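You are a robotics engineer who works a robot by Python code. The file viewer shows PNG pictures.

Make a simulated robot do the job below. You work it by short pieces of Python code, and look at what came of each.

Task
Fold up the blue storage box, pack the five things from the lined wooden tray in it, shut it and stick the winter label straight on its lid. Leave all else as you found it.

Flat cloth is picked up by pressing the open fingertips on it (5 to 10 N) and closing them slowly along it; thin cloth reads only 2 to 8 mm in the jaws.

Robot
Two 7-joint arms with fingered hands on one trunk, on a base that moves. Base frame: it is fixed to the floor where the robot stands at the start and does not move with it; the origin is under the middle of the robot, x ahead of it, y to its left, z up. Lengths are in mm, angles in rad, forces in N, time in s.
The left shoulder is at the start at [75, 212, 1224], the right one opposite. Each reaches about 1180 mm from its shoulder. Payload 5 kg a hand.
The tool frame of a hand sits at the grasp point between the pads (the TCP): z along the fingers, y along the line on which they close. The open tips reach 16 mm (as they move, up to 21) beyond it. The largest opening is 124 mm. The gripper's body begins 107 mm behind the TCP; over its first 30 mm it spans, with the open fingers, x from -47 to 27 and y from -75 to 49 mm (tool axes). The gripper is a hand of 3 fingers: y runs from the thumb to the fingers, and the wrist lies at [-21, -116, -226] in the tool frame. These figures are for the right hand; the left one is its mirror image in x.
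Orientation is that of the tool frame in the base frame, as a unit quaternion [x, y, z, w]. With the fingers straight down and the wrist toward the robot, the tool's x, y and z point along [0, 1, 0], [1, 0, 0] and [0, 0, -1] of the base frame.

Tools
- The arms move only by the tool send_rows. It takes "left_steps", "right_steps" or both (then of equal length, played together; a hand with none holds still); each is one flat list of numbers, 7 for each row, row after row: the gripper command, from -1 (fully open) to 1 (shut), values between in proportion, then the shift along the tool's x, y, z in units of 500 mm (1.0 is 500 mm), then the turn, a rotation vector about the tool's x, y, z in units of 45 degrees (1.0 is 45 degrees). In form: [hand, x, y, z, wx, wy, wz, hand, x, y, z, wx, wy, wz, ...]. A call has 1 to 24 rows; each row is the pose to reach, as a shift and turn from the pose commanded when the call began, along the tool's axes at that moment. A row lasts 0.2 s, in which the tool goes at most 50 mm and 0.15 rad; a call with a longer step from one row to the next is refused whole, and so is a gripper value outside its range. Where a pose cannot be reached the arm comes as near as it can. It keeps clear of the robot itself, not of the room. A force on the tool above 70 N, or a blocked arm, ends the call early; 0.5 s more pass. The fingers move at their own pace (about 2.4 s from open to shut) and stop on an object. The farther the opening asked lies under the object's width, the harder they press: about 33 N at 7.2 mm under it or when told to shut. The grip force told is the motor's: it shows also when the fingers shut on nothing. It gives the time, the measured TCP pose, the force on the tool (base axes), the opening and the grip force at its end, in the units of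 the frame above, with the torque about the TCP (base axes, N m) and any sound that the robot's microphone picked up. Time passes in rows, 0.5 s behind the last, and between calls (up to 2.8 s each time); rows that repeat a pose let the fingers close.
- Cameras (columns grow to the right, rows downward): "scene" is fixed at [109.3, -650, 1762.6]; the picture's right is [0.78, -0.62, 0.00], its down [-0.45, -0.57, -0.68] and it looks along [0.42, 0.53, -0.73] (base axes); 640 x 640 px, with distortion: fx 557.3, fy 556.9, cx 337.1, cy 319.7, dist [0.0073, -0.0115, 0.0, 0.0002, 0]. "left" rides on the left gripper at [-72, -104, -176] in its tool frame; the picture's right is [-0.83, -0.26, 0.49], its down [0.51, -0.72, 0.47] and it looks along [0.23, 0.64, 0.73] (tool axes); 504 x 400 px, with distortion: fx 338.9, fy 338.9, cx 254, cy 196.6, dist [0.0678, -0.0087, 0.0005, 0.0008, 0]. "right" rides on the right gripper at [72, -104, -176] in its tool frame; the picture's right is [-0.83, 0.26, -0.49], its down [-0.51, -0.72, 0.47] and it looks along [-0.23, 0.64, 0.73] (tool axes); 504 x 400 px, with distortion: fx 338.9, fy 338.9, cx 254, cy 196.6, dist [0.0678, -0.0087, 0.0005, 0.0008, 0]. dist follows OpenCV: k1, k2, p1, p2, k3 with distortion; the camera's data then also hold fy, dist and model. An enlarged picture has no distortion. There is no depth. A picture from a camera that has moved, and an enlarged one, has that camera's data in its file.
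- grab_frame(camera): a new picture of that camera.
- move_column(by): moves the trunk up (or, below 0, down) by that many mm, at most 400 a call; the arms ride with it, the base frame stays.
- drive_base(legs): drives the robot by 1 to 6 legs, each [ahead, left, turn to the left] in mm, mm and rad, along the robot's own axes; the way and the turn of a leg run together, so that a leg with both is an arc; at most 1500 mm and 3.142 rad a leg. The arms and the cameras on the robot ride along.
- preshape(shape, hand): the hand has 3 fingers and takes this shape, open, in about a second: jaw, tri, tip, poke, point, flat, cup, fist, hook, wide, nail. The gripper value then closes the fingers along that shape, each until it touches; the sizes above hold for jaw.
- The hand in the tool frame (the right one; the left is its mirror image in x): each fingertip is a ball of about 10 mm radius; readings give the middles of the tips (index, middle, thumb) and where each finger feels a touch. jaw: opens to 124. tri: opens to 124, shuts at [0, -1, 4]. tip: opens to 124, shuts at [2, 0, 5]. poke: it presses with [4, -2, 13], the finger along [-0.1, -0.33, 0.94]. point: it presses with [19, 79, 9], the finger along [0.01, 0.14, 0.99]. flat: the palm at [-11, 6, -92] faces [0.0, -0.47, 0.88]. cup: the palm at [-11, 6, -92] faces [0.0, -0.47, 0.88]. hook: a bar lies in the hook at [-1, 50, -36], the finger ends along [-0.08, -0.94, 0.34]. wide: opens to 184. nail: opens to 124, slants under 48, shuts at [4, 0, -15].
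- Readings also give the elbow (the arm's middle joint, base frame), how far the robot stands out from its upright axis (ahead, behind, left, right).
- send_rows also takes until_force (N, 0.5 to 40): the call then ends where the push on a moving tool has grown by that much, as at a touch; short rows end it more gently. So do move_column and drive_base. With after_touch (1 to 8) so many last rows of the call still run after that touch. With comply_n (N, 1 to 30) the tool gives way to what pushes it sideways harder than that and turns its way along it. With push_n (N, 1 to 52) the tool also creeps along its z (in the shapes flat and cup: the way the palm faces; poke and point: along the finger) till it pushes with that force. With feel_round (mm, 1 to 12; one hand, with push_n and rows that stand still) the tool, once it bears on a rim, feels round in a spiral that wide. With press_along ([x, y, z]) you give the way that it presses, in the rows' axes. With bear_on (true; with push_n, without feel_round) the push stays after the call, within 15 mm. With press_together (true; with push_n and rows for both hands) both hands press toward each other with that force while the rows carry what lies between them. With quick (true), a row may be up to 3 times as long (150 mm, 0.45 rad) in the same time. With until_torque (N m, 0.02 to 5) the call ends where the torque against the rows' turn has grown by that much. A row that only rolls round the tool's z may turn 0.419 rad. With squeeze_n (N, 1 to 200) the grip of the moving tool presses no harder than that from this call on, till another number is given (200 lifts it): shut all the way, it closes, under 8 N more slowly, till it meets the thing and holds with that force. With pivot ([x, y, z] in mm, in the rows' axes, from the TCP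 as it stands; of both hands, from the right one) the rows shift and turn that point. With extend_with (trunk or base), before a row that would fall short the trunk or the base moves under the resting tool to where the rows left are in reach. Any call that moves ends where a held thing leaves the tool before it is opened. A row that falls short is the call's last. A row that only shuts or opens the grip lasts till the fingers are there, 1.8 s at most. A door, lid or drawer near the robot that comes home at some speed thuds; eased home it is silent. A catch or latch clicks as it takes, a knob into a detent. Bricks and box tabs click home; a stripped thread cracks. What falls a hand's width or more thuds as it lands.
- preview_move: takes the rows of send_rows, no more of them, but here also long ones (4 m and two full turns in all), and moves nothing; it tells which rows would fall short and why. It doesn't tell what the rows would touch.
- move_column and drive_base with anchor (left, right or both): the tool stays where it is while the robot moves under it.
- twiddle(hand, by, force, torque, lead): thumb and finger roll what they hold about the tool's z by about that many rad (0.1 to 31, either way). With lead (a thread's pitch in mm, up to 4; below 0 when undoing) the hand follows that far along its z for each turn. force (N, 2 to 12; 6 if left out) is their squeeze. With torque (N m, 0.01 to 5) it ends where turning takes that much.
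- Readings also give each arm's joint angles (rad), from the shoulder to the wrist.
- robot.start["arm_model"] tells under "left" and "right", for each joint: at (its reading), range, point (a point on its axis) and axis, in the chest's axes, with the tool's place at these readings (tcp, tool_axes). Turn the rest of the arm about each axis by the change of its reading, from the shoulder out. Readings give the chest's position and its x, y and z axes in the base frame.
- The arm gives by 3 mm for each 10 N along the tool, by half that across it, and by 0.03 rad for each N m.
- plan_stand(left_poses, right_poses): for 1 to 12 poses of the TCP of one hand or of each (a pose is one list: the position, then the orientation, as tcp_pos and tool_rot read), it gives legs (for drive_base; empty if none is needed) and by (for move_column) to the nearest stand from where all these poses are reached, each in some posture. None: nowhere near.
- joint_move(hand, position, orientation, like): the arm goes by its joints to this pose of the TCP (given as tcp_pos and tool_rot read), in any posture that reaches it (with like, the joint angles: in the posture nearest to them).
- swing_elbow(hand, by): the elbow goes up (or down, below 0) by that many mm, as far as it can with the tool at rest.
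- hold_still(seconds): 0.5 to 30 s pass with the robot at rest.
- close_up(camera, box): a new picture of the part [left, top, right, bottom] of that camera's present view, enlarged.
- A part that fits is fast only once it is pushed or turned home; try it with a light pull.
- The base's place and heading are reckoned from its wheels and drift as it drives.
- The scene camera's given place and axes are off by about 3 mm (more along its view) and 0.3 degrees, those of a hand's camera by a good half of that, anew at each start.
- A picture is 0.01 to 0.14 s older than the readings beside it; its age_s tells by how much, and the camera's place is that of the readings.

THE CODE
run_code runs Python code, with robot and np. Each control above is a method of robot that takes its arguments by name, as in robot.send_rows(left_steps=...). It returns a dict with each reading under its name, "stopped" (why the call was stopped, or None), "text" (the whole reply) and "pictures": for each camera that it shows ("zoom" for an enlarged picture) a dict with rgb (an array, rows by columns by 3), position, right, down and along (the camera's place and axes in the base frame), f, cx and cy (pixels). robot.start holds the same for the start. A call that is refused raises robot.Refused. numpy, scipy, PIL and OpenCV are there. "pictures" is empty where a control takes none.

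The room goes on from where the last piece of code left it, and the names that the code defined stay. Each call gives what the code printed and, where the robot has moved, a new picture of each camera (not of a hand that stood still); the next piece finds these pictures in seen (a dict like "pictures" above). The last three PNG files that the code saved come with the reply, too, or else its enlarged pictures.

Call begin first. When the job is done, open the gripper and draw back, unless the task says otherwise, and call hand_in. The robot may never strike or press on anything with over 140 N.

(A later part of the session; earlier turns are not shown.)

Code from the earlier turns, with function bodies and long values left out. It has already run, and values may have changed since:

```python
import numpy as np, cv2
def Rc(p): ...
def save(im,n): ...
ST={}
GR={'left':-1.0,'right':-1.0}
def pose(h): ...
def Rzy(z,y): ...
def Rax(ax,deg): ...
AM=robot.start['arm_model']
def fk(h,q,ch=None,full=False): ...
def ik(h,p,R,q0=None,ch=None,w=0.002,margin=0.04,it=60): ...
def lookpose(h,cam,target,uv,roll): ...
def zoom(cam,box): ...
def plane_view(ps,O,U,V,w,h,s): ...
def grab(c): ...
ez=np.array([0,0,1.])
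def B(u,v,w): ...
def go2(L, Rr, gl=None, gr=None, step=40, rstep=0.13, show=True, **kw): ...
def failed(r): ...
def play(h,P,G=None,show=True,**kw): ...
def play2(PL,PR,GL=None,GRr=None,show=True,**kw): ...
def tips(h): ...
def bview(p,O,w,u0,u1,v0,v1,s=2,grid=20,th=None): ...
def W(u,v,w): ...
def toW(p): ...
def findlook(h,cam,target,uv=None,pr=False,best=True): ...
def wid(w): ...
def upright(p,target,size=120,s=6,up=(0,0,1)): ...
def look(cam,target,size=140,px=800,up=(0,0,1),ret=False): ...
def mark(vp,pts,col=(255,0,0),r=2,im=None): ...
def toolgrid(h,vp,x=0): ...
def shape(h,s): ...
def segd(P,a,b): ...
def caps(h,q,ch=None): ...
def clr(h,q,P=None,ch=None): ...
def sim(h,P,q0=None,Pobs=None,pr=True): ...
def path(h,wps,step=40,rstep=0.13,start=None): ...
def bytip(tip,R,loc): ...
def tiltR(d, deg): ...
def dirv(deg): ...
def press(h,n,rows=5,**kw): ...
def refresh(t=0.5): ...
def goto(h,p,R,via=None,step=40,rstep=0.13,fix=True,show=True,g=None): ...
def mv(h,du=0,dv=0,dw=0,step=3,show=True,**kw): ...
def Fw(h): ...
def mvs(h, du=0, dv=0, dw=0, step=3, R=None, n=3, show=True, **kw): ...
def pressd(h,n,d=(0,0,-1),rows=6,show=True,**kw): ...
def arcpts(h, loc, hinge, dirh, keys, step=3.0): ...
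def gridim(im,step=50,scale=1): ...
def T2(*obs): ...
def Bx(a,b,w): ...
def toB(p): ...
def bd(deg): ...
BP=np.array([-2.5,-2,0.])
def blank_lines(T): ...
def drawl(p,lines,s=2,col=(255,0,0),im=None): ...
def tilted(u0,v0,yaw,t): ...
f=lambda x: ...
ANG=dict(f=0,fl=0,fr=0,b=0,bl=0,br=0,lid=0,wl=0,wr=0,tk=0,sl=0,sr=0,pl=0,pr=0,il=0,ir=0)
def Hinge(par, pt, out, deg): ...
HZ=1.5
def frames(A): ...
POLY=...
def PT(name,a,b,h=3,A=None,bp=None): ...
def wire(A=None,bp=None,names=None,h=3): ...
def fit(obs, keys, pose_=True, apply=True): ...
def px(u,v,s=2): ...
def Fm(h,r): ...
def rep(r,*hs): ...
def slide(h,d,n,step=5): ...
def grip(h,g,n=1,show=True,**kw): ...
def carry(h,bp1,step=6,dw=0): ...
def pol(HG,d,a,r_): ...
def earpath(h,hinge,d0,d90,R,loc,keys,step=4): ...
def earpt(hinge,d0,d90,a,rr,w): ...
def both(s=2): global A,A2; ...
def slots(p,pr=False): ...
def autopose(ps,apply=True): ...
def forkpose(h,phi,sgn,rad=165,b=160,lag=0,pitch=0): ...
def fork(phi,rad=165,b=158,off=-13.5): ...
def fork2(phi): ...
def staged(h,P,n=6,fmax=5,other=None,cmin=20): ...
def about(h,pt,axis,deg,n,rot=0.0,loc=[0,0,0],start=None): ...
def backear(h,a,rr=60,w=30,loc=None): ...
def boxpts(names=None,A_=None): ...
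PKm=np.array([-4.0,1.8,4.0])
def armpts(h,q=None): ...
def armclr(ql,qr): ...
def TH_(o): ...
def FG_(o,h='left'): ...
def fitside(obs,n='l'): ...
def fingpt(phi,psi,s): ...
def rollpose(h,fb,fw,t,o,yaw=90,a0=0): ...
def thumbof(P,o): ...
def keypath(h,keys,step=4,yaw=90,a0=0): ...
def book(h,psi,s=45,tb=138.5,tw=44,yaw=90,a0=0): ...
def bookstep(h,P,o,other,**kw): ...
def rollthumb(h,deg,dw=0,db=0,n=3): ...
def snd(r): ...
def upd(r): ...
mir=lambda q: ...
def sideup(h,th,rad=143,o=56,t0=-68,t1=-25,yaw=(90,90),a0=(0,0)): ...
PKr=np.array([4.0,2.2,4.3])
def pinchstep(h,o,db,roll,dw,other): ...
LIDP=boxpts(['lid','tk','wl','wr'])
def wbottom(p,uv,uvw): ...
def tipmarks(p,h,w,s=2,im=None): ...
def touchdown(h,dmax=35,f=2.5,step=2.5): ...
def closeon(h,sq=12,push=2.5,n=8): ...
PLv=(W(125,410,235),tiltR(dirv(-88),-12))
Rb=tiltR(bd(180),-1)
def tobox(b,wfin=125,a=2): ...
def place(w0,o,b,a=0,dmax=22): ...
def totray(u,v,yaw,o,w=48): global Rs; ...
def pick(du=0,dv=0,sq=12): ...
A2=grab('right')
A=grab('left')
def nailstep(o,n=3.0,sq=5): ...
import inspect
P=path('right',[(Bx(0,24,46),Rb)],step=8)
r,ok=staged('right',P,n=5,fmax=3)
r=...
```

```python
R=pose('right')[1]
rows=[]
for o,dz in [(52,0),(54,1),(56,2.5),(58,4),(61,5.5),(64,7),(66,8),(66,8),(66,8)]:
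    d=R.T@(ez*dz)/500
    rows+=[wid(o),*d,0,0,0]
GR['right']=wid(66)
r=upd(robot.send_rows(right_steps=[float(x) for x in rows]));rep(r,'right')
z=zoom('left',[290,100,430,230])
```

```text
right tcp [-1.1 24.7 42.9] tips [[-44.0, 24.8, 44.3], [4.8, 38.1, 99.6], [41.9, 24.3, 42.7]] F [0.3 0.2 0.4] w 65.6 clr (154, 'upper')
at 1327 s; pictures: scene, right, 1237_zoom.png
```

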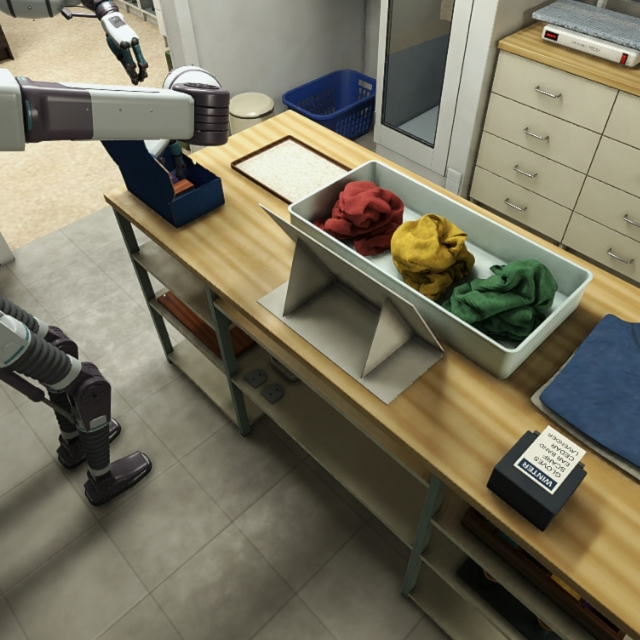

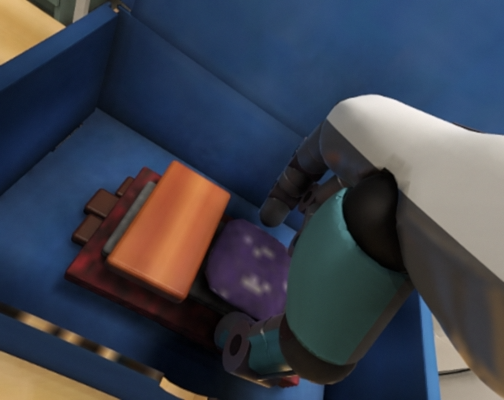

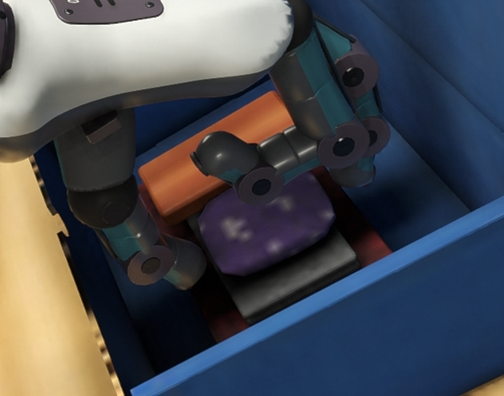

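```python
P=path('right',[(Bx(0,24,135),Rb),(Bx(50,10,190),Rb)],step=12);r,ok=staged('right',P,n=6,fmax=3)
print(ANG,BP)
```

```text
6 / 15 F [-0.2  0.1  0.3] []  165
12 / 15 F [ 0.2 -0.1 -0.2] []  187
15 / 15 F [0.1 0.1 0.3] []  199
{'f': np.float64(89.13283766685157), 'fl': 90, 'fr': 90, 'b': 86.5, 'bl': 90, 'br': 90, 'lid': np.float64(0.7528301455855703), 'wl': 0, 'wr': 0, 'tk': 0, 'sl': 90, 'sr': 90, 'pl': 90, 'pr': 90, 'il': 90, 'ir': 90} [ 26.46 149.09   0.55]
at 1332 s; pictures: scene, right
```

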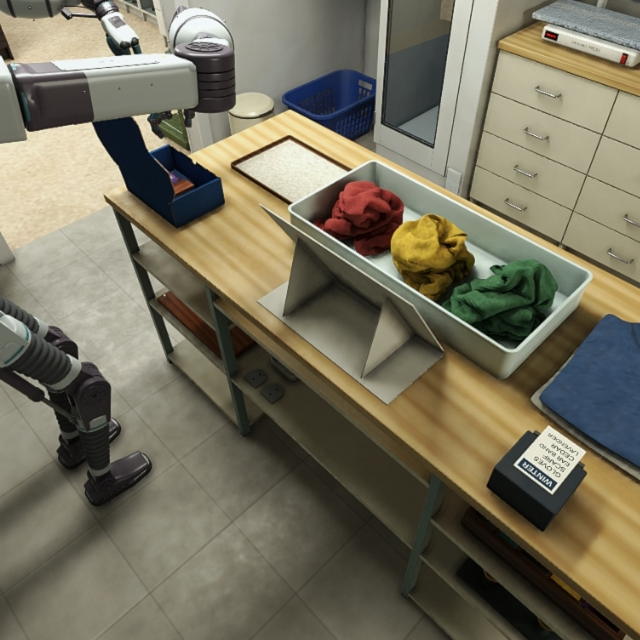

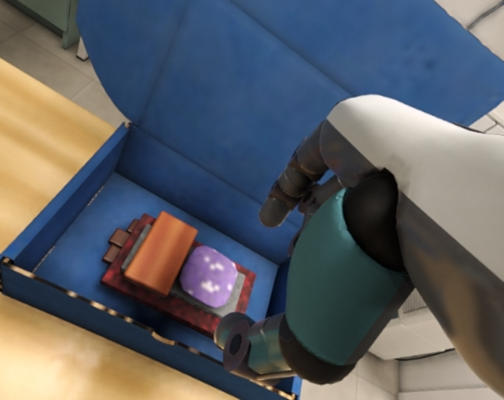

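```python
print({k:POLY[k] for k in POLY if k in('lid','wl','wr','tk','b','f')})
pr_=findlook('right',Bx(260,-30,380),Bx(-90,0,190),uv=(150,140))
print(toB(pr_[0]),pr_[1].round(2))
P=path('right',[(Bx(120,0,230),Rb),pr_]);q=sim('right',P);sim('right',P,Pobs=LIDP);print(armclr(ST['left_joint angles'],q))
```

```text
{'f': [[(81.5, 125), (164, 125), (164, 11), (156, 8), (153, 0), (156, -8), (164, -11), (164, -125), (81.5, -125)]], 'b': [[(-81.5, 125), (-164, 125), (-164, -125), (-81.5, -125)]], 'lid': [[(-164, 115.5), (-321, 115.5), (-321, -115.5), (-164, -115.5)]], 'tk': [[(-321, 110), (-375, 110), (-389, 104), (-395, 90), (-395, -90), (-389, -104), (-375, -110), (-321, -110)]], 'wl': [[(-167, 115.5), (-168, 127), (-175, 144), (-187, 159), (-210, 177), (-236, 190), (-289, 190), (-314, 115.5)]], 'wr': [[(-167, -115.5), (-168, -127), (-175, -144), (-187, -159), (-210, -177), (-236, -190), (-289, -190), (-314, -115.5)]]}
[111.45  77.8  264.73] [[-0.01 -0.93 -0.37]
 [-0.99 -0.04  0.12]
 [-0.12  0.37 -0.92]]
right err 0.1 0.001 clear (217, 'upper') q [ 1.68 -0.04 -1.68  0.71  2.45 -1.99 -2.19] elbow [ 575.03  508.08 1299.19]
right err 0.1 0.001 clear (129, 'hand') q [ 1.68 -0.04 -1.68  0.71  2.45 -1.99 -2.19] elbow [ 575.03  508.08 1299.19]
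(129, 'hand', 'hand')
at 1332 s; pictures: none, as the robot has not moved
```

```python
r=goto('right',*pr_,via=[(Bx(120,0,230),Rb)])
r=shape('right','jaw');r=grip('right',1.0,n=1,squeeze_n=20)
both()
```

```text
right tcp [111.8  78.5 265.6] tips [[72.3, 82.1, 281.8], [137.9, 82.1, 317.9], [151.9, 74.4, 250.4]] F [-0.1  0.   0.3] w 65.6 clr (298, 'upper')
right tcp [111.8  78.6 265.7] tips [[103.7, 72.4, 263.0], [109.5, 94.9, 265.2], [118.8, 78.9, 259.2]] F [-0.   0.1  0. ] w 0.2 clr (298, 'upper')
  gf 19.7
at 1340 s; pictures: scene, right, a.png, b.png
```

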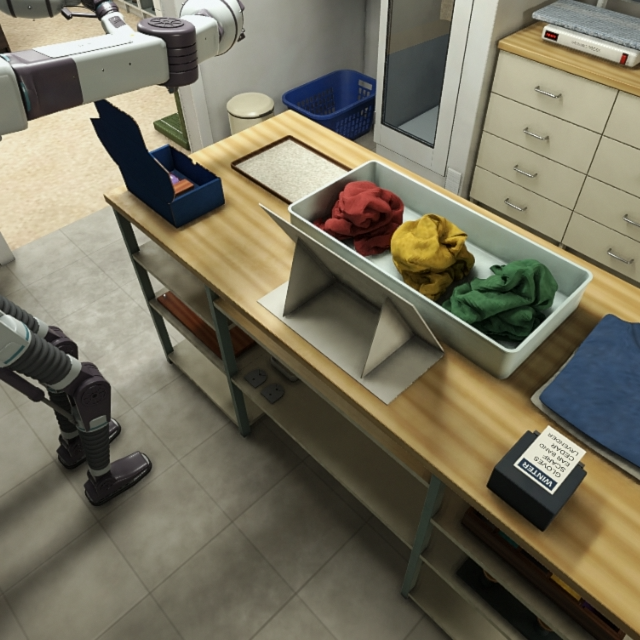

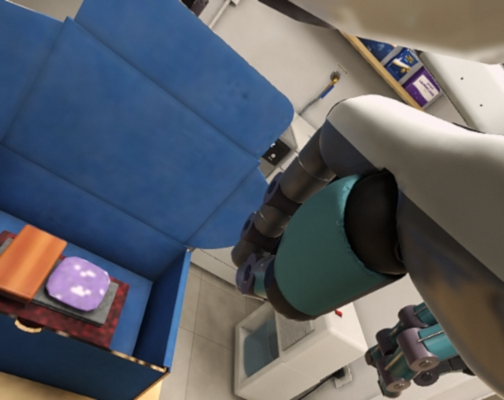

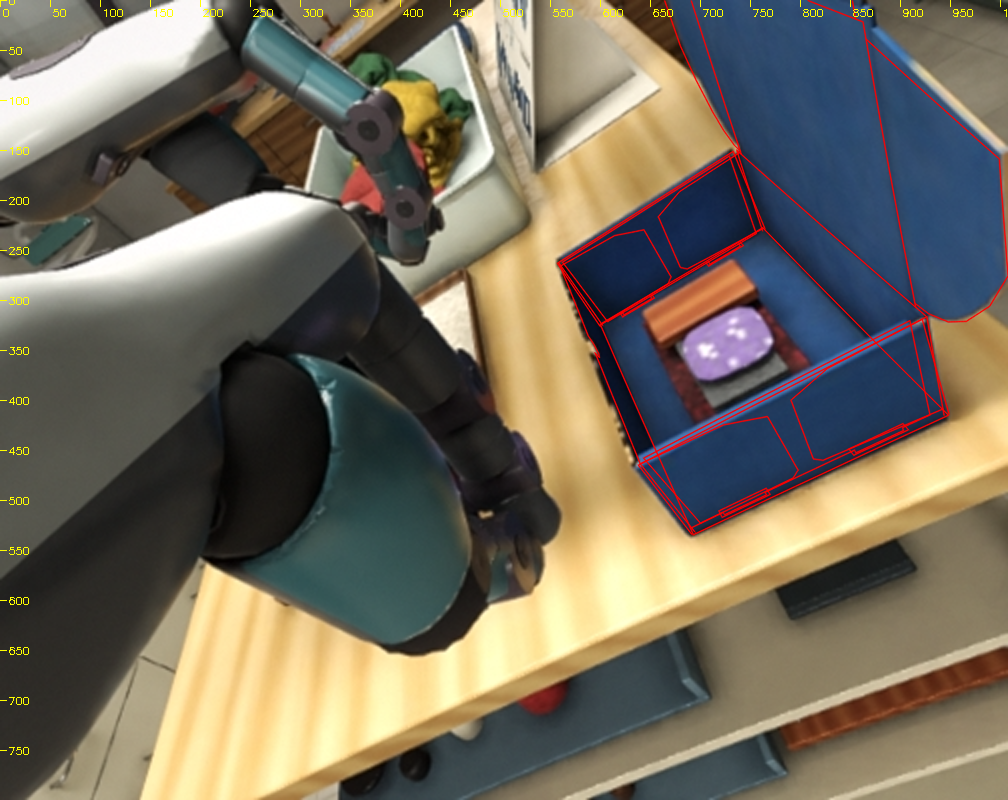

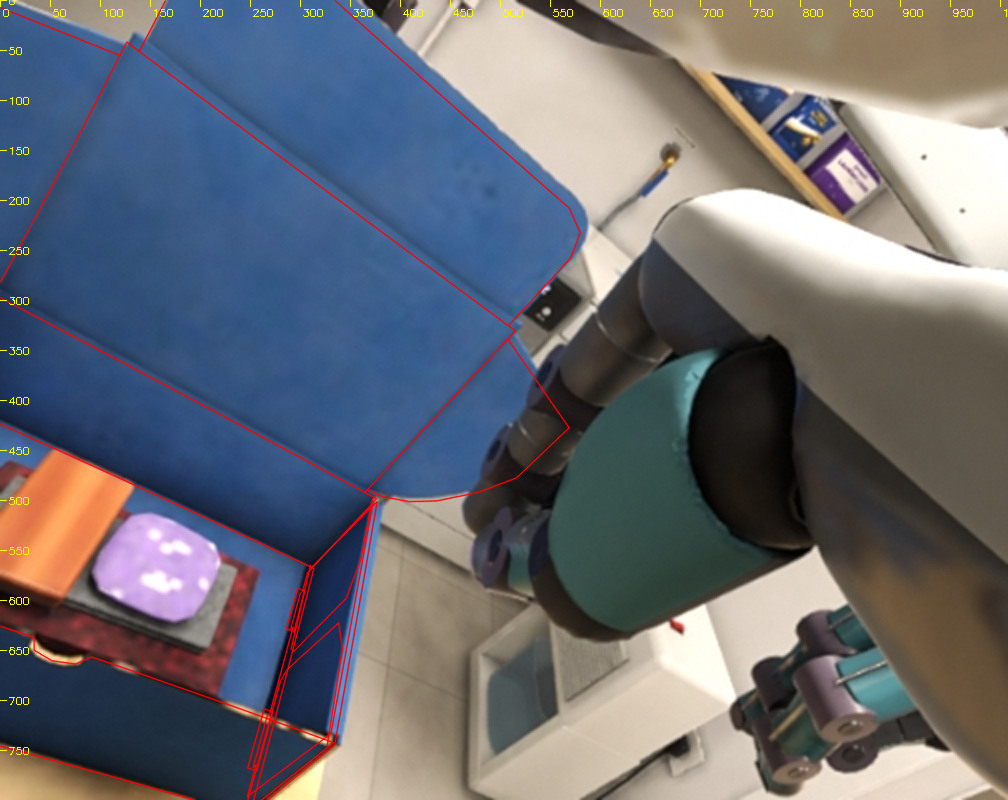

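```python
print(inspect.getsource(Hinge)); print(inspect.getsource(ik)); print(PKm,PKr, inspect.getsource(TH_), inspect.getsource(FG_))
def frames(A):
    I=(np.eye(3),np.zeros(3));F={'base':I}
    F['f']=Hinge(I,(81.5,0),(1,0),A['f']);F['b']=Hinge(I,(-81.5,0),(-1,0),A['b'])
    F['lid']=Hinge(F['b'],(-164,0),(-1,0),A['lid']);F['tk']=Hinge(F['lid'],(-326,0),(-1,0),A['tk'])
    for s,n in((1,'l'),(-1,'r')):
        F['f'+n]=Hinge(F['f'],(0,s*124.5),(0,s),A['f'+n]);F['b'+n]=Hinge(F['b'],(0,s*124.5),(0,s),A['b'+n])
        F['w'+n]=Hinge(F['lid'],(0,s*115.5),(0,s),A['w'+n])
        F['s'+n]=Hinge(I,(0,s*127),(0,s),A['s'+n]);F['p'+n]=Hinge(F['s'+n],(0,s*210),(0,s),A['p'+n]);F['i'+n]=Hinge(F['p'+n],(0,s*216),(0,s),A['i'+n])
    return F
POLY['lid']=[[(-164,115.5),(-326,115.5),(-326,-115.5),(-164,-115.5)]]
POLY['tk']=[[(-326,110),(-380,110),(-394,104),(-400,90),(-400,-90),(-394,-104),(-380,-110),(-326,-110)]]
for s,n in((1,'wl'),(-1,'wr')):
    POLY[n]=[[(a,s*b) for a,b in[(-167,115.5),(-168,127),(-175,144),(-187,159),(-210,177),(-236,190),(-293,190),(-319,115.5)]]]
save(gridim(drawl(A,wire(names=['lid','tk','wl','wr']))),'a.png');save(gridim(drawl(A2,wire(names=['lid','tk','wl','wr']))),'b.png')
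print(toB(PT('tk',-341,80,1.5)),toB(PT('tk',-400,80,1.5)),toB(PT('wl',-250,172,0)))
```

```text
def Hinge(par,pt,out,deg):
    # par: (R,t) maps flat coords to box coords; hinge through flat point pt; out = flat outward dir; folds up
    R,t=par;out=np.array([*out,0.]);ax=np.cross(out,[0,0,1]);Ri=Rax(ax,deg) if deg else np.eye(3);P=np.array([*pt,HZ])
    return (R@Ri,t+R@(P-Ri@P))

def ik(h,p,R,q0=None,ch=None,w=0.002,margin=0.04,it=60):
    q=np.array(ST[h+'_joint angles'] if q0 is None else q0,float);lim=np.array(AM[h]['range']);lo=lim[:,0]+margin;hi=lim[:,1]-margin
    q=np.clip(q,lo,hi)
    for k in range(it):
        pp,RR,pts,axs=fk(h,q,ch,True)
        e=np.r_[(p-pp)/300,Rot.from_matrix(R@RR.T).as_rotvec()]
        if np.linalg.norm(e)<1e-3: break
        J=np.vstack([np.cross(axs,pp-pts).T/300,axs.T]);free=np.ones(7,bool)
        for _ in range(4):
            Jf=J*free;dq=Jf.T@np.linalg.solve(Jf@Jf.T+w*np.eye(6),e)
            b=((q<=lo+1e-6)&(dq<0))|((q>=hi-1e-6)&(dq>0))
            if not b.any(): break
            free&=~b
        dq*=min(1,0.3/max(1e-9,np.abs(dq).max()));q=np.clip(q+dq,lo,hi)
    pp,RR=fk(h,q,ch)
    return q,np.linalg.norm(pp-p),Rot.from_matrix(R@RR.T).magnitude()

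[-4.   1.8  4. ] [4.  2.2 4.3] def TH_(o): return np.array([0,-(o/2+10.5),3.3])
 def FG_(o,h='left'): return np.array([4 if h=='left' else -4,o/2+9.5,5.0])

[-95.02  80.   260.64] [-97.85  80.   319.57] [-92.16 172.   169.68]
at 1340 s; pictures: a.png, b.png
```

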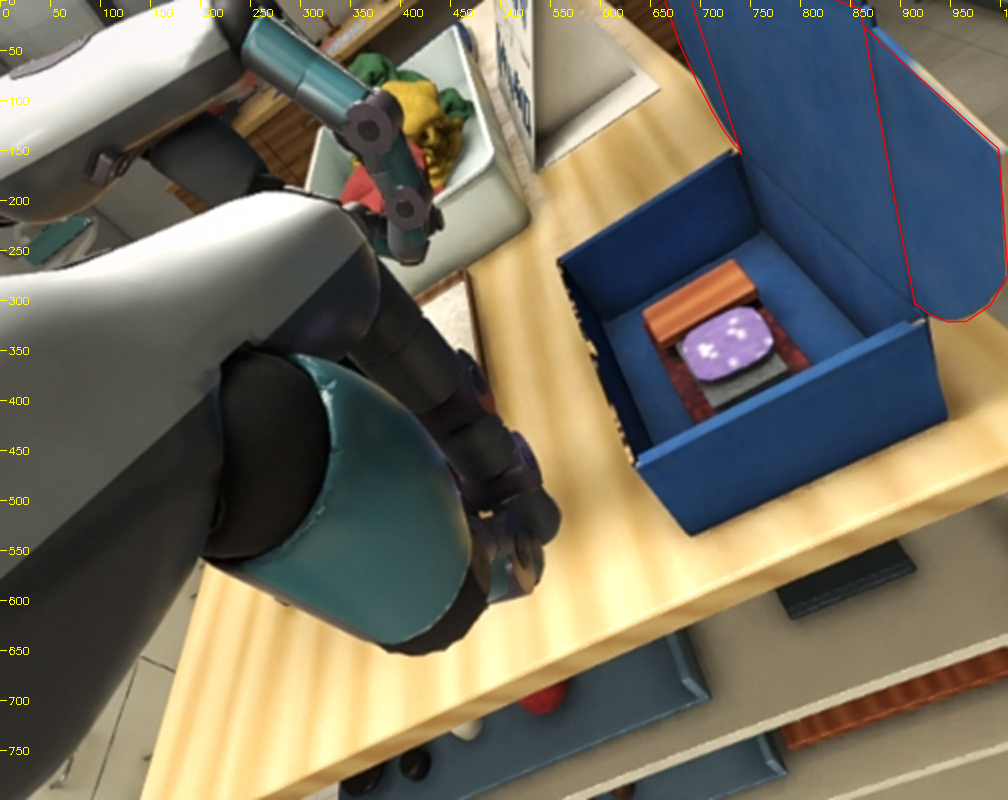

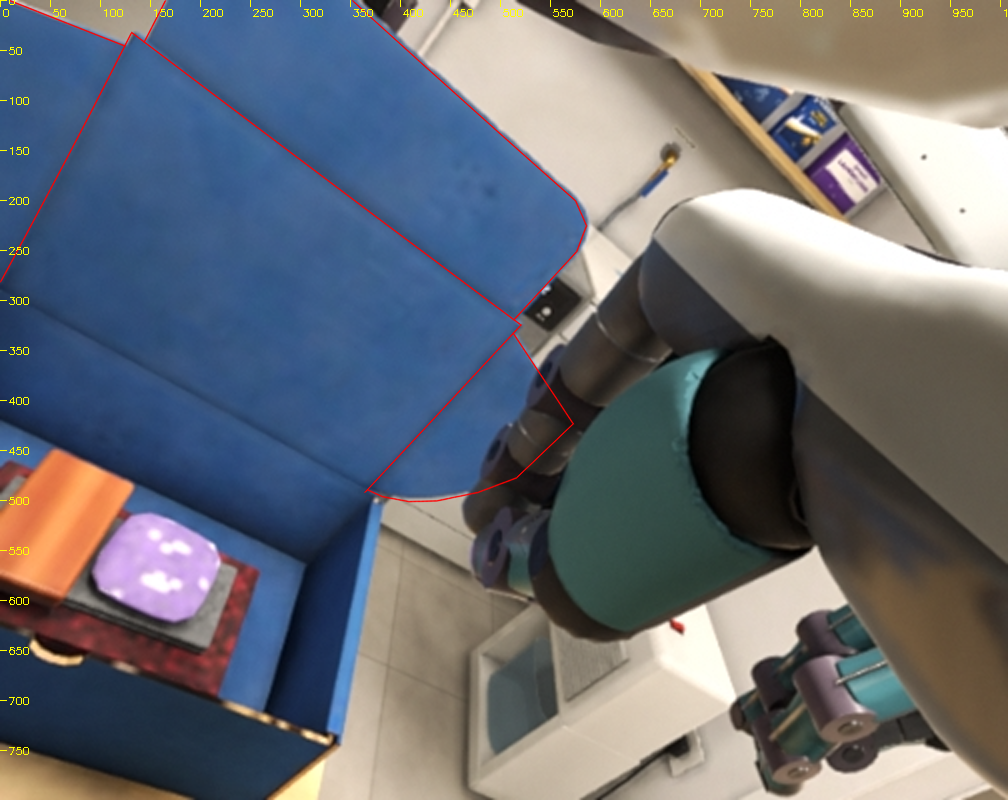

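```python
print(HZ)
def pokeR(az,pitch):
    z=bd(az)*np.cos(np.radians(pitch))-ez*np.sin(np.radians(pitch))
    y=-ez*np.cos(np.radians(pitch))-bd(az)*np.sin(np.radians(pitch))
    return Rzy(z,y)
def wingpose(s,phi,off=0,al=-250,pitch=12,az0=30,az1=105):
    # s=+1 left wing (left hand), -1 right wing (right hand)
    n='wl' if s>0 else 'wr';t=np.clip(phi/135,0,1);d=62-10*t
    A_=dict(ANG);A_[n]=phi
    tip=PT(n,al,s*(115.5+d),-10-off,A=A_)
    return bytip(tip,pokeR(-s*(az0+(az1-az0)*t),pitch),PKm if s>0 else PKr)
def holdpose(b,up=0,az=180,tilt=0,al=-341):
    R=tiltR(bd(az),tilt)
    return bytip(PT('tk',al-up,b,1.5),R,[0,-0.5,4.2])
LIDP=boxpts(['lid','tk','wl','wr'])
HP=holdpose(72,tilt=-3);HPu=holdpose(72,95,tilt=-3)
print(HP[1].round(2),toB(HP[0]),toB(HPu[0]))
P=path('right',[(Bx(60,60,370),HP[1]),HPu,HP]);qr=sim('right',P);sim('right',P,Pobs=LIDP)
w0=wingpose(1,0,25)
via=[(Bx(-20,330,230),pokeR(-70,40)),(Bx(-130,290,190),pokeR(-40,15))]
P=path('left',via+[w0]);ql=sim('left',P);sim('left',P,Pobs=LIDP);print(armclr(ql,qr))
for ph in range(0,136,15):
    ql=sim('left',[wingpose(1,ph)],q0=ql);print(ph,toB(wingpose(1,ph)[0]).round(),armclr(ql,qr))
print(np.array(AM['left']['range']).round(2).tolist(),ST['chest position'],ST['trunk travel left (down, up)'])
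```

```text
1.5
[[ 0.12 -0.99 -0.05]
 [-0.99 -0.12 -0.01]
 [ 0.    0.05 -1.  ]] [-95.3   72.   264.86] [-99.85  72.   359.75]
right err 0.3 0.0 clear (251, 'upper') q [ 1.75  0.21 -1.68  1.7   2.21 -1.54 -1.71] elbow [ 590.4   388.89 1333.68]
right err 0.3 0.0 clear (18, 'hand') q [ 1.75  0.21 -1.68  1.7   2.21 -1.54 -1.71] elbow [ 590.4   388.89 1333.68]
left err 73.6 0.367 clear (734, 'hand') q [ 0.93  1.53 -1.56  2.49  0.11 -0.58 -2.05] elbow [  41.32 1294.82 1313.35]
left err 73.6 0.367 clear (93, 'hand') q [ 0.93  1.53 -1.56  2.49  0.11 -0.58 -2.05] elbow [  41.32 1294.82 1313.35]
(192, 'wrist', 'hand')
left err 21.5 0.039 clear (723, 'hand') q [ 1.    1.5  -1.56  2.49  0.22 -0.63 -2.11] elbow [  54.18 1294.44 1305.87]
0 [-107.  176.  172.] (170, 'wrist', 'hand')
left err 0.1 0.0 clear (724, 'hand') q [ 1.05  1.52 -1.55  2.49  0.42 -0.58 -2.36] elbow [  47.81 1295.38 1317.33]
15 [-91. 176. 173.] (166, 'wrist', 'hand')
left err 0.0 0.0 clear (728, 'hand') q [ 1.11  1.52 -1.55  2.42  0.74 -0.49 -2.74] elbow [  51.07 1295.6  1319.05]
30 [-76. 173. 173.] (165, 'wrist', 'hand')
left err 1.5 0.007 clear (727, 'hand') q [ 2.11  1.44 -2.55  2.35  0.97 -0.37 -2.98] elbow [  92.85 1296.08 1353.78]
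45 [-63. 166. 174.] (162, 'wrist', 'hand')
left err 15.8 0.072 clear (708, 'hand') q [ 2.09  1.34 -2.55  2.32  0.95 -0.33 -2.98] elbow [ 138.02 1290.82 1365.68]
60 [-52. 156. 174.] (144, 'wrist', 'hand')
left err 28.9 0.137 clear (688, 'hand') q [ 2.07  1.25 -2.55  2.29  0.9  -0.28 -2.98] elbow [ 177.82 1282.35 1374.06]
75 [-44. 143. 175.] (127, 'wrist', 'hand')
left err 41.4 0.2 clear (668, 'hand') q [ 2.05  1.17 -2.55  2.27  0.85 -0.24 -2.98] elbow [ 212.75 1271.92 1379.29]
90 [-40. 130. 175.] (112, 'wrist', 'hand')
left err 53.3 0.261 clear (647, 'hand') q [ 2.03  1.1  -2.55  2.25  0.78 -0.19 -2.98] elbow [ 243.14 1260.49 1381.51]
105 [-39. 116. 175.] (99, 'wrist', 'hand')
left err 64.7 0.322 clear (628, 'hand') q [ 2.    1.05 -2.55  2.23  0.7  -0.14 -2.98] elbow [ 269.17 1248.93 1380.58]
120 [-43. 103. 175.] (92, 'wrist', 'hand')
left err 75.0 0.383 clear (611, 'hand') q [ 1.97  1.   -2.55  2.19  0.6  -0.07 -2.98] elbow [ 290.5  1238.23 1375.46]
135 [-49.  91. 174.] (92, 'wrist', 'hand')
[[-1.15, 2.97], [-0.4, 2.57], [-2.57, 2.57], [0.03, 2.51], [-2.86, 2.86], [-2.01, 2.01], [-3.0, 3.0]] [66.7, 604.9, 1360.7] [-537.0, 26.0]
at 1340 s; pictures: none, as the robot has not moved
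```

```python
def pokeR(az,pitch,roll=0):
    z=bd(az)*np.cos(np.radians(pitch))-ez*np.sin(np.radians(pitch))
    y=-ez*np.cos(np.radians(pitch))-bd(az)*np.sin(np.radians(pitch))
    return (Rax(z,roll) if roll else np.eye(3))@Rzy(z,y)
WP=dict(pitch=12,az0=30,az1=105,roll=0)
def wingpose(s,phi,off=0,al=-250,**kw):
    k=dict(WP);k.update(kw)
    n='wl' if s>0 else 'wr';t=np.clip(phi/135,0,1);d=62-10*t
    A_=dict(ANG);A_[n]=phi
    tip=PT(n,al,s*(115.5+d),-10-off,A=A_)
    return bytip(tip,pokeR(-s*(k['az0']+(k['az1']-k['az0'])*t),k['pitch'],s*k['roll']),PKm if s>0 else PKr)
lim=np.array(AM['left']['range'])
for back in (0,100,160):
  for roll in (-60,-30,0,30,60):
    sh=B(back,0,0);kw=dict(roll=roll,az0=35,az1=110)
    via=[(Bx(-20,330,230),pokeR(-70,40,roll))]
    P=path('left',via+[wingpose(1,0,20,**kw)]);q=np.array(ST['left_joint angles']);me=0;mm=9
    for p,R in P: q,e,a=ik('left',p+sh,R,q,margin=0.02)
    q0=q.copy();me=e
    for ph in range(0,136,9):
        p,R=wingpose(1,ph,**kw);q,e,a=ik('left',p+sh,R,q,margin=0.02);me=max(me,e);mm=min(mm,(q-lim[:,0]).min(),(lim[:,1]-q).min())
    print(back,roll,round(me,1),round(mm,2),q0.round(2),q.round(2),pokeR(-90,12,roll)[:,1].round(2))
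```

```text
0 -60 67.4 0.02 [-0.27  0.56  0.35  2.31  1.63 -1.3  -2.93] [ 0.69  0.66 -0.46  1.86  2.   -1.99 -2.98] [-0.87 -0.   -0.49]
0 -30 31.5 0.02 [-1.12  1.5   0.63  2.45  1.14 -0.33 -2.63] [-0.89  2.55  0.29  1.81 -0.12  0.95 -1.72] [-0.52  0.12 -0.85]
0 0 76.3 0.02 [ 1.16  1.55 -1.76  2.49  0.24 -0.52 -2.21] [ 2.09  1.   -2.48  1.96 -0.7   0.72 -1.69] [-0.03  0.21 -0.98]
0 30 73.1 0.02 [ 2.1   1.92 -2.55  2.49  0.63 -0.52  2.98] [ 0.84  1.21 -1.03  2.03  1.85 -0.83  1.35] [ 0.47  0.24 -0.85]
0 60 89.4 0.02 [ 2.04  1.93 -2.55  2.49  0.07 -0.49  2.98] [ 1.84  1.18 -2.36  2.    0.13  0.35  2.78] [ 0.85  0.21 -0.49]
100 -60 81.1 0.02 [ 0.02  0.56  0.22  2.14  1.57 -1.36 -2.87] [ 0.84  0.6  -0.52  1.65  1.98 -1.99 -2.98] [-0.87 -0.   -0.49]
100 -30 105.9 0.02 [ 0.35  1.4  -0.64  2.28  1.37 -0.51 -2.79] [ 2.12  0.79 -2.55  2.18  1.29 -0.3  -2.98] [-0.52  0.12 -0.85]
100 0 59.4 0.02 [ 1.91  1.36 -2.38  2.39  0.36 -0.57 -2.11] [ 2.06  0.82 -2.47  1.69 -0.45  0.82 -1.87] [-0.03  0.21 -0.98]
100 30 0.0 0.03 [-0.1   0.8  -0.16  2.45  0.28 -1.08  2.98] [ 0.69  0.91 -0.62  1.78  1.69 -1.19  1.35] [ 0.47  0.24 -0.85]
100 60 0.2 0.02 [-0.12  0.89 -0.34  2.41 -0.31 -0.97  2.98] [ 1.97  0.93 -2.54  1.77  0.52  0.51  2.57] [ 0.85  0.21 -0.49]
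160 -60 91.6 0.02 [ 0.2   0.42  0.22  2.02  1.47 -1.52 -2.87] [ 0.92  0.56 -0.55  1.53  1.95 -1.99 -2.98] [-0.87 -0.   -0.49]
160 -30 107.7 0.02 [ 0.56  1.29 -0.75  2.16  1.45 -0.61 -2.85] [ 2.12  0.74 -2.55  2.08  1.29 -0.24 -2.98] [-0.52  0.12 -0.85]
160 0 47.5 0.02 [ 1.88  1.27 -2.28  2.28  0.5  -0.53 -2.17] [ 1.99  0.75 -2.41  1.51 -0.41  0.92 -1.9 ] [-0.03  0.21 -0.98]
160 30 0.0 0.06 [ 0.07  0.79 -0.23  2.34  0.34 -1.11  2.95] [ 0.8   0.8  -0.63  1.62  1.68 -1.26  1.3 ] [ 0.47  0.24 -0.85]
160 60 0.2 0.02 [ 0.08  0.9  -0.45  2.31 -0.22 -0.98  2.98] [ 1.96  0.82 -2.55  1.61  0.57  0.6   2.61] [ 0.85  0.21 -0.49]
at 1340 s; pictures: none, as the robot has not moved
```

```python
def wingpose(s,phi,off=0,al=-250,**kw):
    k=dict(WP);k.update(kw)
    n='wl' if s>0 else 'wr';t=np.clip(phi/135,0,1);d=63-12*t
    A_=dict(ANG);A_[n]=phi
    tip=PT(n,al,s*(115.5+d),-10-off,A=A_)
    return bytip(tip,pokeR(-s*(k['az0']+(k['az1']-k['az0'])*t),k['pitch'],s*k['roll']),PKm if s>0 else PKr)
rng=np.random.default_rng(0)
def sweepsearch(h,poses,N=10,pr=True,tag=''):
    lim=np.array(AM[h]['range']);res=[]
    for i in range(N):
        q=np.array(ST[h+'_joint angles'])+ (rng.normal(0,0.5,7)*[1,1,1,1,3,2,3] if i else 0)
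        q,e,a=ik(h,*poses[0],q,margin=0.12,it=100)
        if e>1: continue
        q0=q.copy();me=0;mm=9;ms=0;c=999
        for p,R in poses[1:]:
            qq=q;q,e,a=ik(h,p,R,q,margin=0.05);me=max(me,e,a*200);mm=min(mm,(q-lim[:,0]).min(),(lim[:,1]-q).min());ms=max(ms,np.abs(q-qq).max());c=min(c,clr(h,q)[0])
        if me<2: res.append((np.abs(q0-np.array(ST[h+'_joint angles'])).sum(),mm,ms,c,q0,q))
    res.sort(key=lambda t:t[0])
    if pr:
        for x in res[:3]: print(tag,[round(float(v),2) for v in x[:4]],x[4].round(2),x[5].round(2),toW(fk(h,x[4],full=True)[2][3]).round())
    return res
for roll in (-40,0,30,60,90):
  for pitch in (12,30):
    kw=dict(roll=roll,pitch=pitch,az0=62,az1=110)
    sweepsearch('left',[wingpose(1,0,20,**kw)]+[wingpose(1,ph,**kw) for ph in range(0,136,15)],tag=str((roll,pitch)))
```

```text
(-40, 12) [5.78, 0.34, 0.1, 668.0] [ 1.44  1.55 -1.82  2.21  2.25 -0.72  2.52] [ 1.55  1.   -1.75  1.76  2.29 -1.4   2.19] [-450.  772.  532.]
(-40, 12) [5.79, 0.34, 0.12, 668.0] [ 1.02  1.55 -1.4   2.21  2.24 -0.73  2.53] [ 1.25  1.   -1.36  1.76  2.14 -1.54  2.29] [-453.  772.  528.]
(-40, 12) [5.79, 0.34, 0.12, 668.0] [ 1.01  1.55 -1.39  2.21  2.24 -0.73  2.53] [ 1.25  1.   -1.35  1.76  2.14 -1.54  2.29] [-453.  772.  528.]
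(-40, 30) [8.91, 0.28, 0.1, 658.0] [ 0.87  1.47 -1.09  2.27 -1.29  0.99 -0.04] [ 1.14  0.94 -1.12  1.89 -1.31  1.7  -0.53] [-430.  768.  505.]
(0, 12) [7.59, 0.15, 0.25, 667.0] [ 1.19  1.61 -1.66  2.39  1.33 -0.41  2.75] [ 1.35  1.17 -1.53  1.96  1.99 -1.05  1.76] [-480.  774.  545.]
(0, 12) [8.78, 0.15, 0.11, 667.0] [-0.46  1.96 -0.21  2.39 -0.14 -0.07 -1.92] [-0.87  2.36  0.33  1.96 -0.23  0.6  -2.08] [-354.  741.  669.]
(0, 12) [9.33, 0.15, 0.13, 667.0] [-0.48  2.   -0.21  2.39  2.52  0.09  1.71] [-0.98  2.2   0.55  1.96  2.56 -0.68  1.36] [-340.  734.  679.]
(90, 12) [6.54, 0.23, 0.22, 656.0] [ 0.85  1.48 -1.75  2.3   1.74  0.86  0.63] [ 1.38  1.21 -1.91  1.89  0.35  0.59  2.07] [-450.  768.  490.]
(90, 12) [6.69, 0.05, 0.15, 656.0] [ 1.5   1.44 -2.44  2.3   1.76  0.94  0.65] [ 1.83  1.07 -2.52  1.89  0.79  0.73  1.72] [-417.  766.  505.]
(90, 12) [6.7, 0.05, 0.15, 656.0] [ 1.5   1.44 -2.44  2.3   1.76  0.94  0.65] [ 1.83  1.07 -2.52  1.89  0.79  0.73  1.72] [-416.  766.  505.]
at 1340 s; pictures: none, as the robot has not moved
```

```python
from scipy.spatial import cKDTree
def handpts(h,pr,kind):
    p,R=pr;s=1 if h=='right' else -1
    def box(x0,x1,y0,y1,z0,z1,n=5): return [[x,y,z] for x in np.linspace(x0,x1,n) for y in np.linspace(y0,y1,n+2) for z in np.linspace(z0,z1,n+2)]
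    if kind=='poke': L=box(-37,30,-69,52,-159,-45)+box(-30,25,-55,48,-45,-15)
    elif kind=='jaw': L=box(-37,31,-60,60,-159,-50)+box(-28,22,-45,45,-50,-15)+box(-27,20,-22,22,-15,14)
    L+=box(-47,27,-75,49,-137,-107,3)+box(52,92,-124,-84,-200,-156,2)
    L=np.array(L,float);L[:,0]*=s
    return p+L@R.T
def dmin(Pa,Pb): return round(float(cKDTree(Pa).query(Pb)[0].min()),1)
WP=dict(roll=-40,pitch=12,az0=62,az1=110)
ql=np.array([1.44,1.55,-1.82,2.21,2.25,-0.72,2.52])
for ph in range(0,136,15):
    pr=wingpose(1,ph);ql,e,a=ik('left',*pr,ql);A_=dict(ANG);A_['wl']=ph
    hp=handpts('left',pr,'poke')
    print(ph,round(e,1),armclr(ql,qr),'hands',dmin(hp,handpts('right',HP,'jaw')),'box',dmin(hp,boxpts(['sl','pl','b','lid','tk'],A_)),'wing',dmin(hp,boxpts(['wl'],A_)),'low',(hp[:,2].min()-800).round())
r=goto('right',*HPu,via=[(Bx(60,60,370),HP[1])],g=wid(50))
both()
```

```text
Traceback (most recent call last):
  File "code209", line 16, in <module>
    print(ph,round(e,1),armclr(ql,qr),'hands',dmin(hp,handpts('right',HP,'jaw')),'box',dmin(hp,boxpts(['sl','pl','b','lid','tk'],A_)),'wing',dmin(hp,boxpts(['wl'],A_)),'low',(hp[:,2].min()-800).round())
                                                                                               ~~~~~~^^^^^^^^^^^^^^^^^^^^^^^^^^^^^^^
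  File "code97", line 4, in boxpts
    for l in wire(A_,names=names):
             ~~~~^^^^^^^^^^^^^^^^
  File "code55", line 36, in wire
    for l in POLY[n]:
             ~~~~^^^
KeyError: 'pl'
at 1340 s; pictures: none, as the robot has not moved
```

```python
print(POLY.keys())
ql=np.array([1.44,1.55,-1.82,2.21,2.25,-0.72,2.52])
for ph in range(0,136,15):
    pr=wingpose(1,ph);ql,e,a=ik('left',*pr,ql);A_=dict(ANG);A_['wl']=ph
    hp=handpts('left',pr,'poke')
    print(ph,round(e,1),armclr(ql,qr),'hands',dmin(hp,handpts('right',HP,'jaw')),'box',dmin(hp,boxpts(['sl','b','lid','tk'],A_)),'wing',dmin(hp,boxpts(['wl'],A_)),'low',(hp[:,2].min()-800).round())
r=goto('right',*HPu,via=[(Bx(60,60,370),HP[1])],g=wid(50))
both()
```

```text
dict_keys(['base', 'f', 'b', 'lid', 'tk', 'fl', 'bl', 'wl', 'sl', 'il', 'fr', 'br', 'wr', 'sr', 'ir'])
0 0.0 (201, 'hand', 'hand') hands 89.9 box 71.3 wing 7.4 low 125.0
15 0.0 (200, 'hand', 'hand') hands 88.6 box 68.5 wing 9.4 low 126.0
30 0.0 (198, 'hand', 'hand') hands 84.0 box 64.1 wing 11.8 low 127.0
45 0.0 (195, 'hand', 'hand') hands 78.6 box 58.5 wing 14.3 low 127.0
60 0.0 (190, 'hand', 'hand') hands 71.8 box 51.4 wing 17.1 low 128.0
75 0.0 (185, 'hand', 'hand') hands 63.1 box 43.7 wing 20.0 low 128.0
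90 0.0 (171, 'wrist', 'wrist') hands 54.5 box 35.0 wing 22.5 low 129.0
105 0.0 (155, 'wrist', 'wrist') hands 47.5 box 26.2 wing 22.2 low 129.0
120 0.0 (139, 'wrist', 'wrist') hands 43.0 box 17.6 wing 22.0 low 128.0
135 0.0 (124, 'wrist', 'wrist') hands 33.9 box 9.2 wing 21.9 low 128.0
right tcp [-100.    73.1  358.6] tips [[-134.3, 62.9, 354.8], [-135.8, 88.3, 354.5], [-65.1, 73.8, 353.6]] F [ 0.3  0.1 -0.2] w 49.0 clr (300, 'upper')
at 1343 s; pictures: scene, right, a.png, b.png
```

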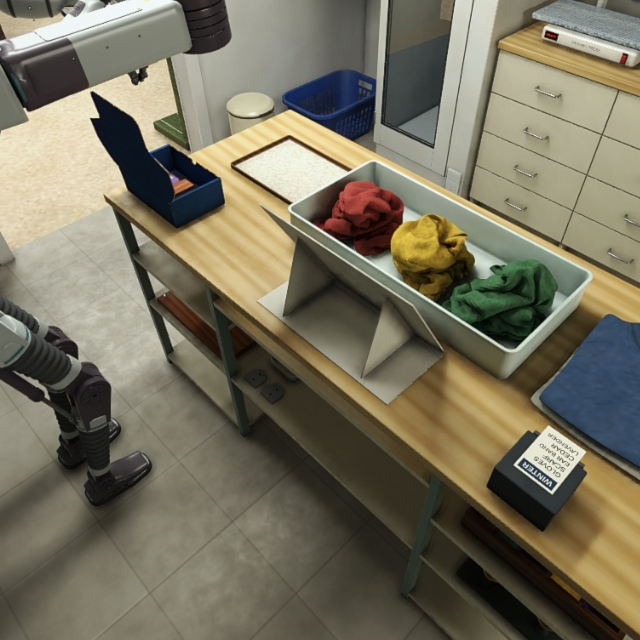

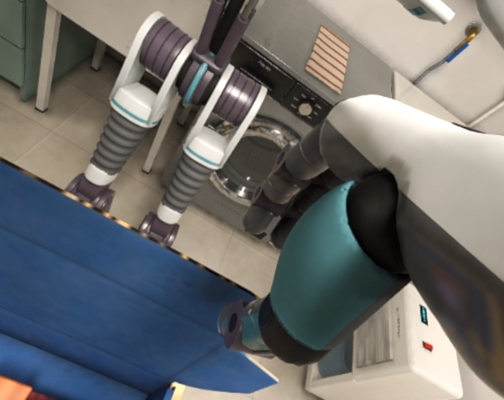

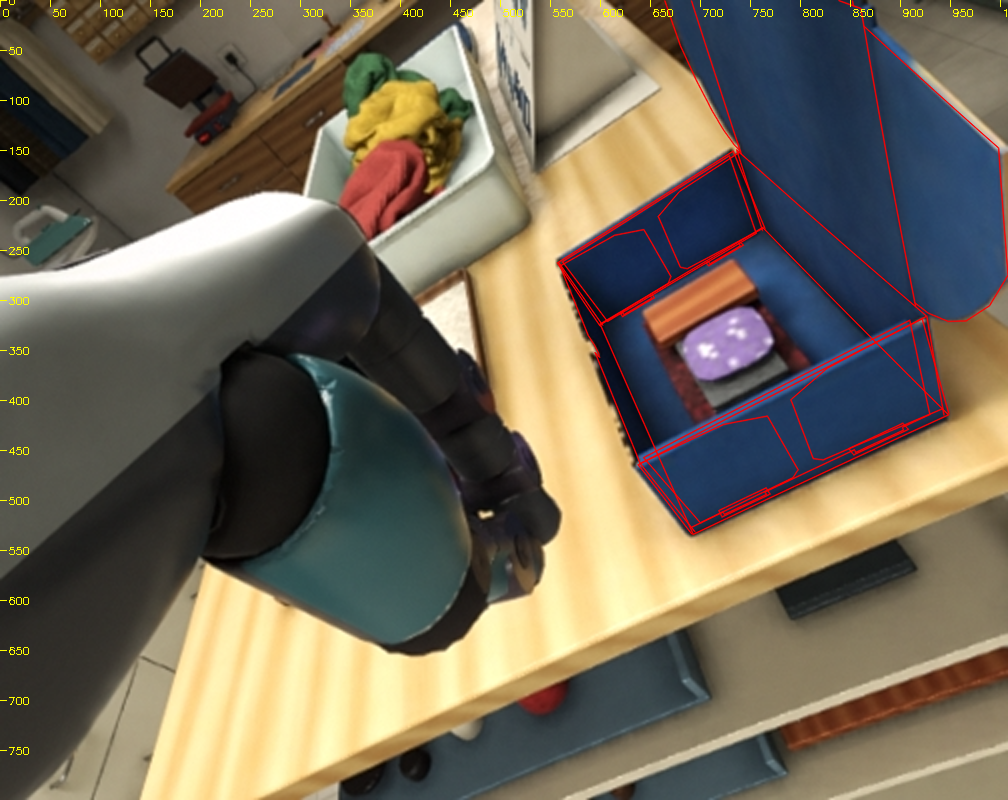

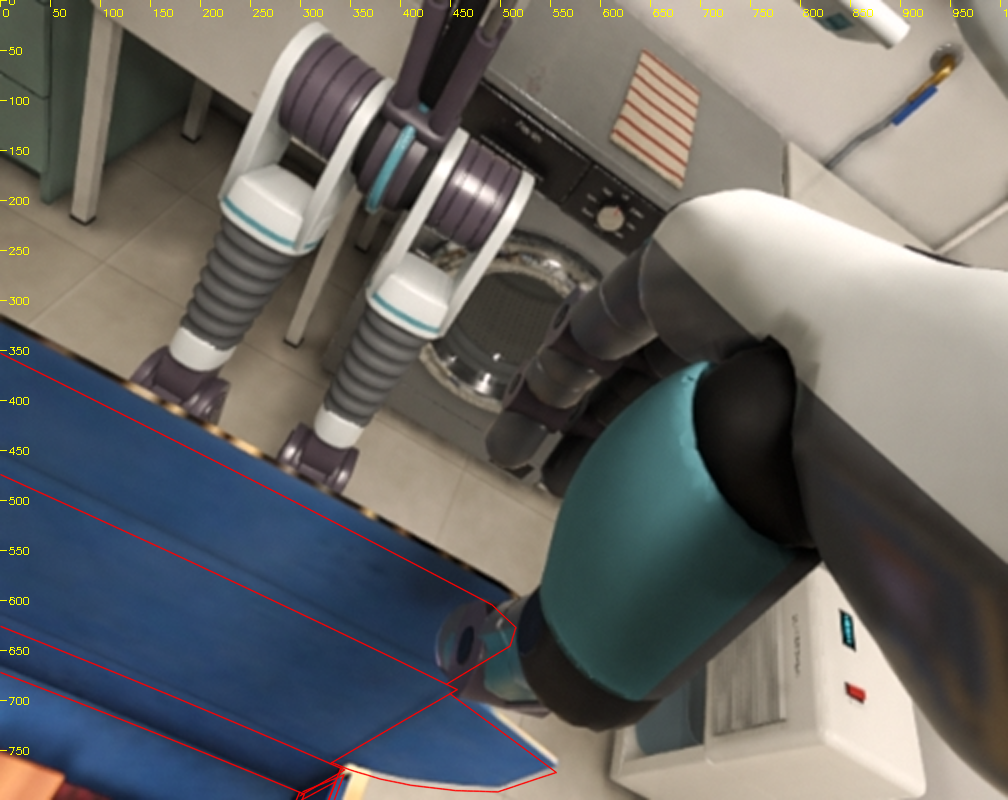

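```python
ANG['lid']=-2.2
save(gridim(drawl(A,wire(names=['lid','tk','wl','wr','b']))),'a.png');save(gridim(drawl(A2,wire(names=['lid','tk','wl','wr','b']))),'b.png')
print(toB(PT('tk',-341,80,1.5)),toB(PT('tk',-400,80,1.5)),toB(PT('wl',-250,172,0)))
```

```text
[-104.12   80.    259.97] [-109.98   80.    318.68] [-96.57 172.   169.27]
at 1343 s; pictures: a.png, b.png
```

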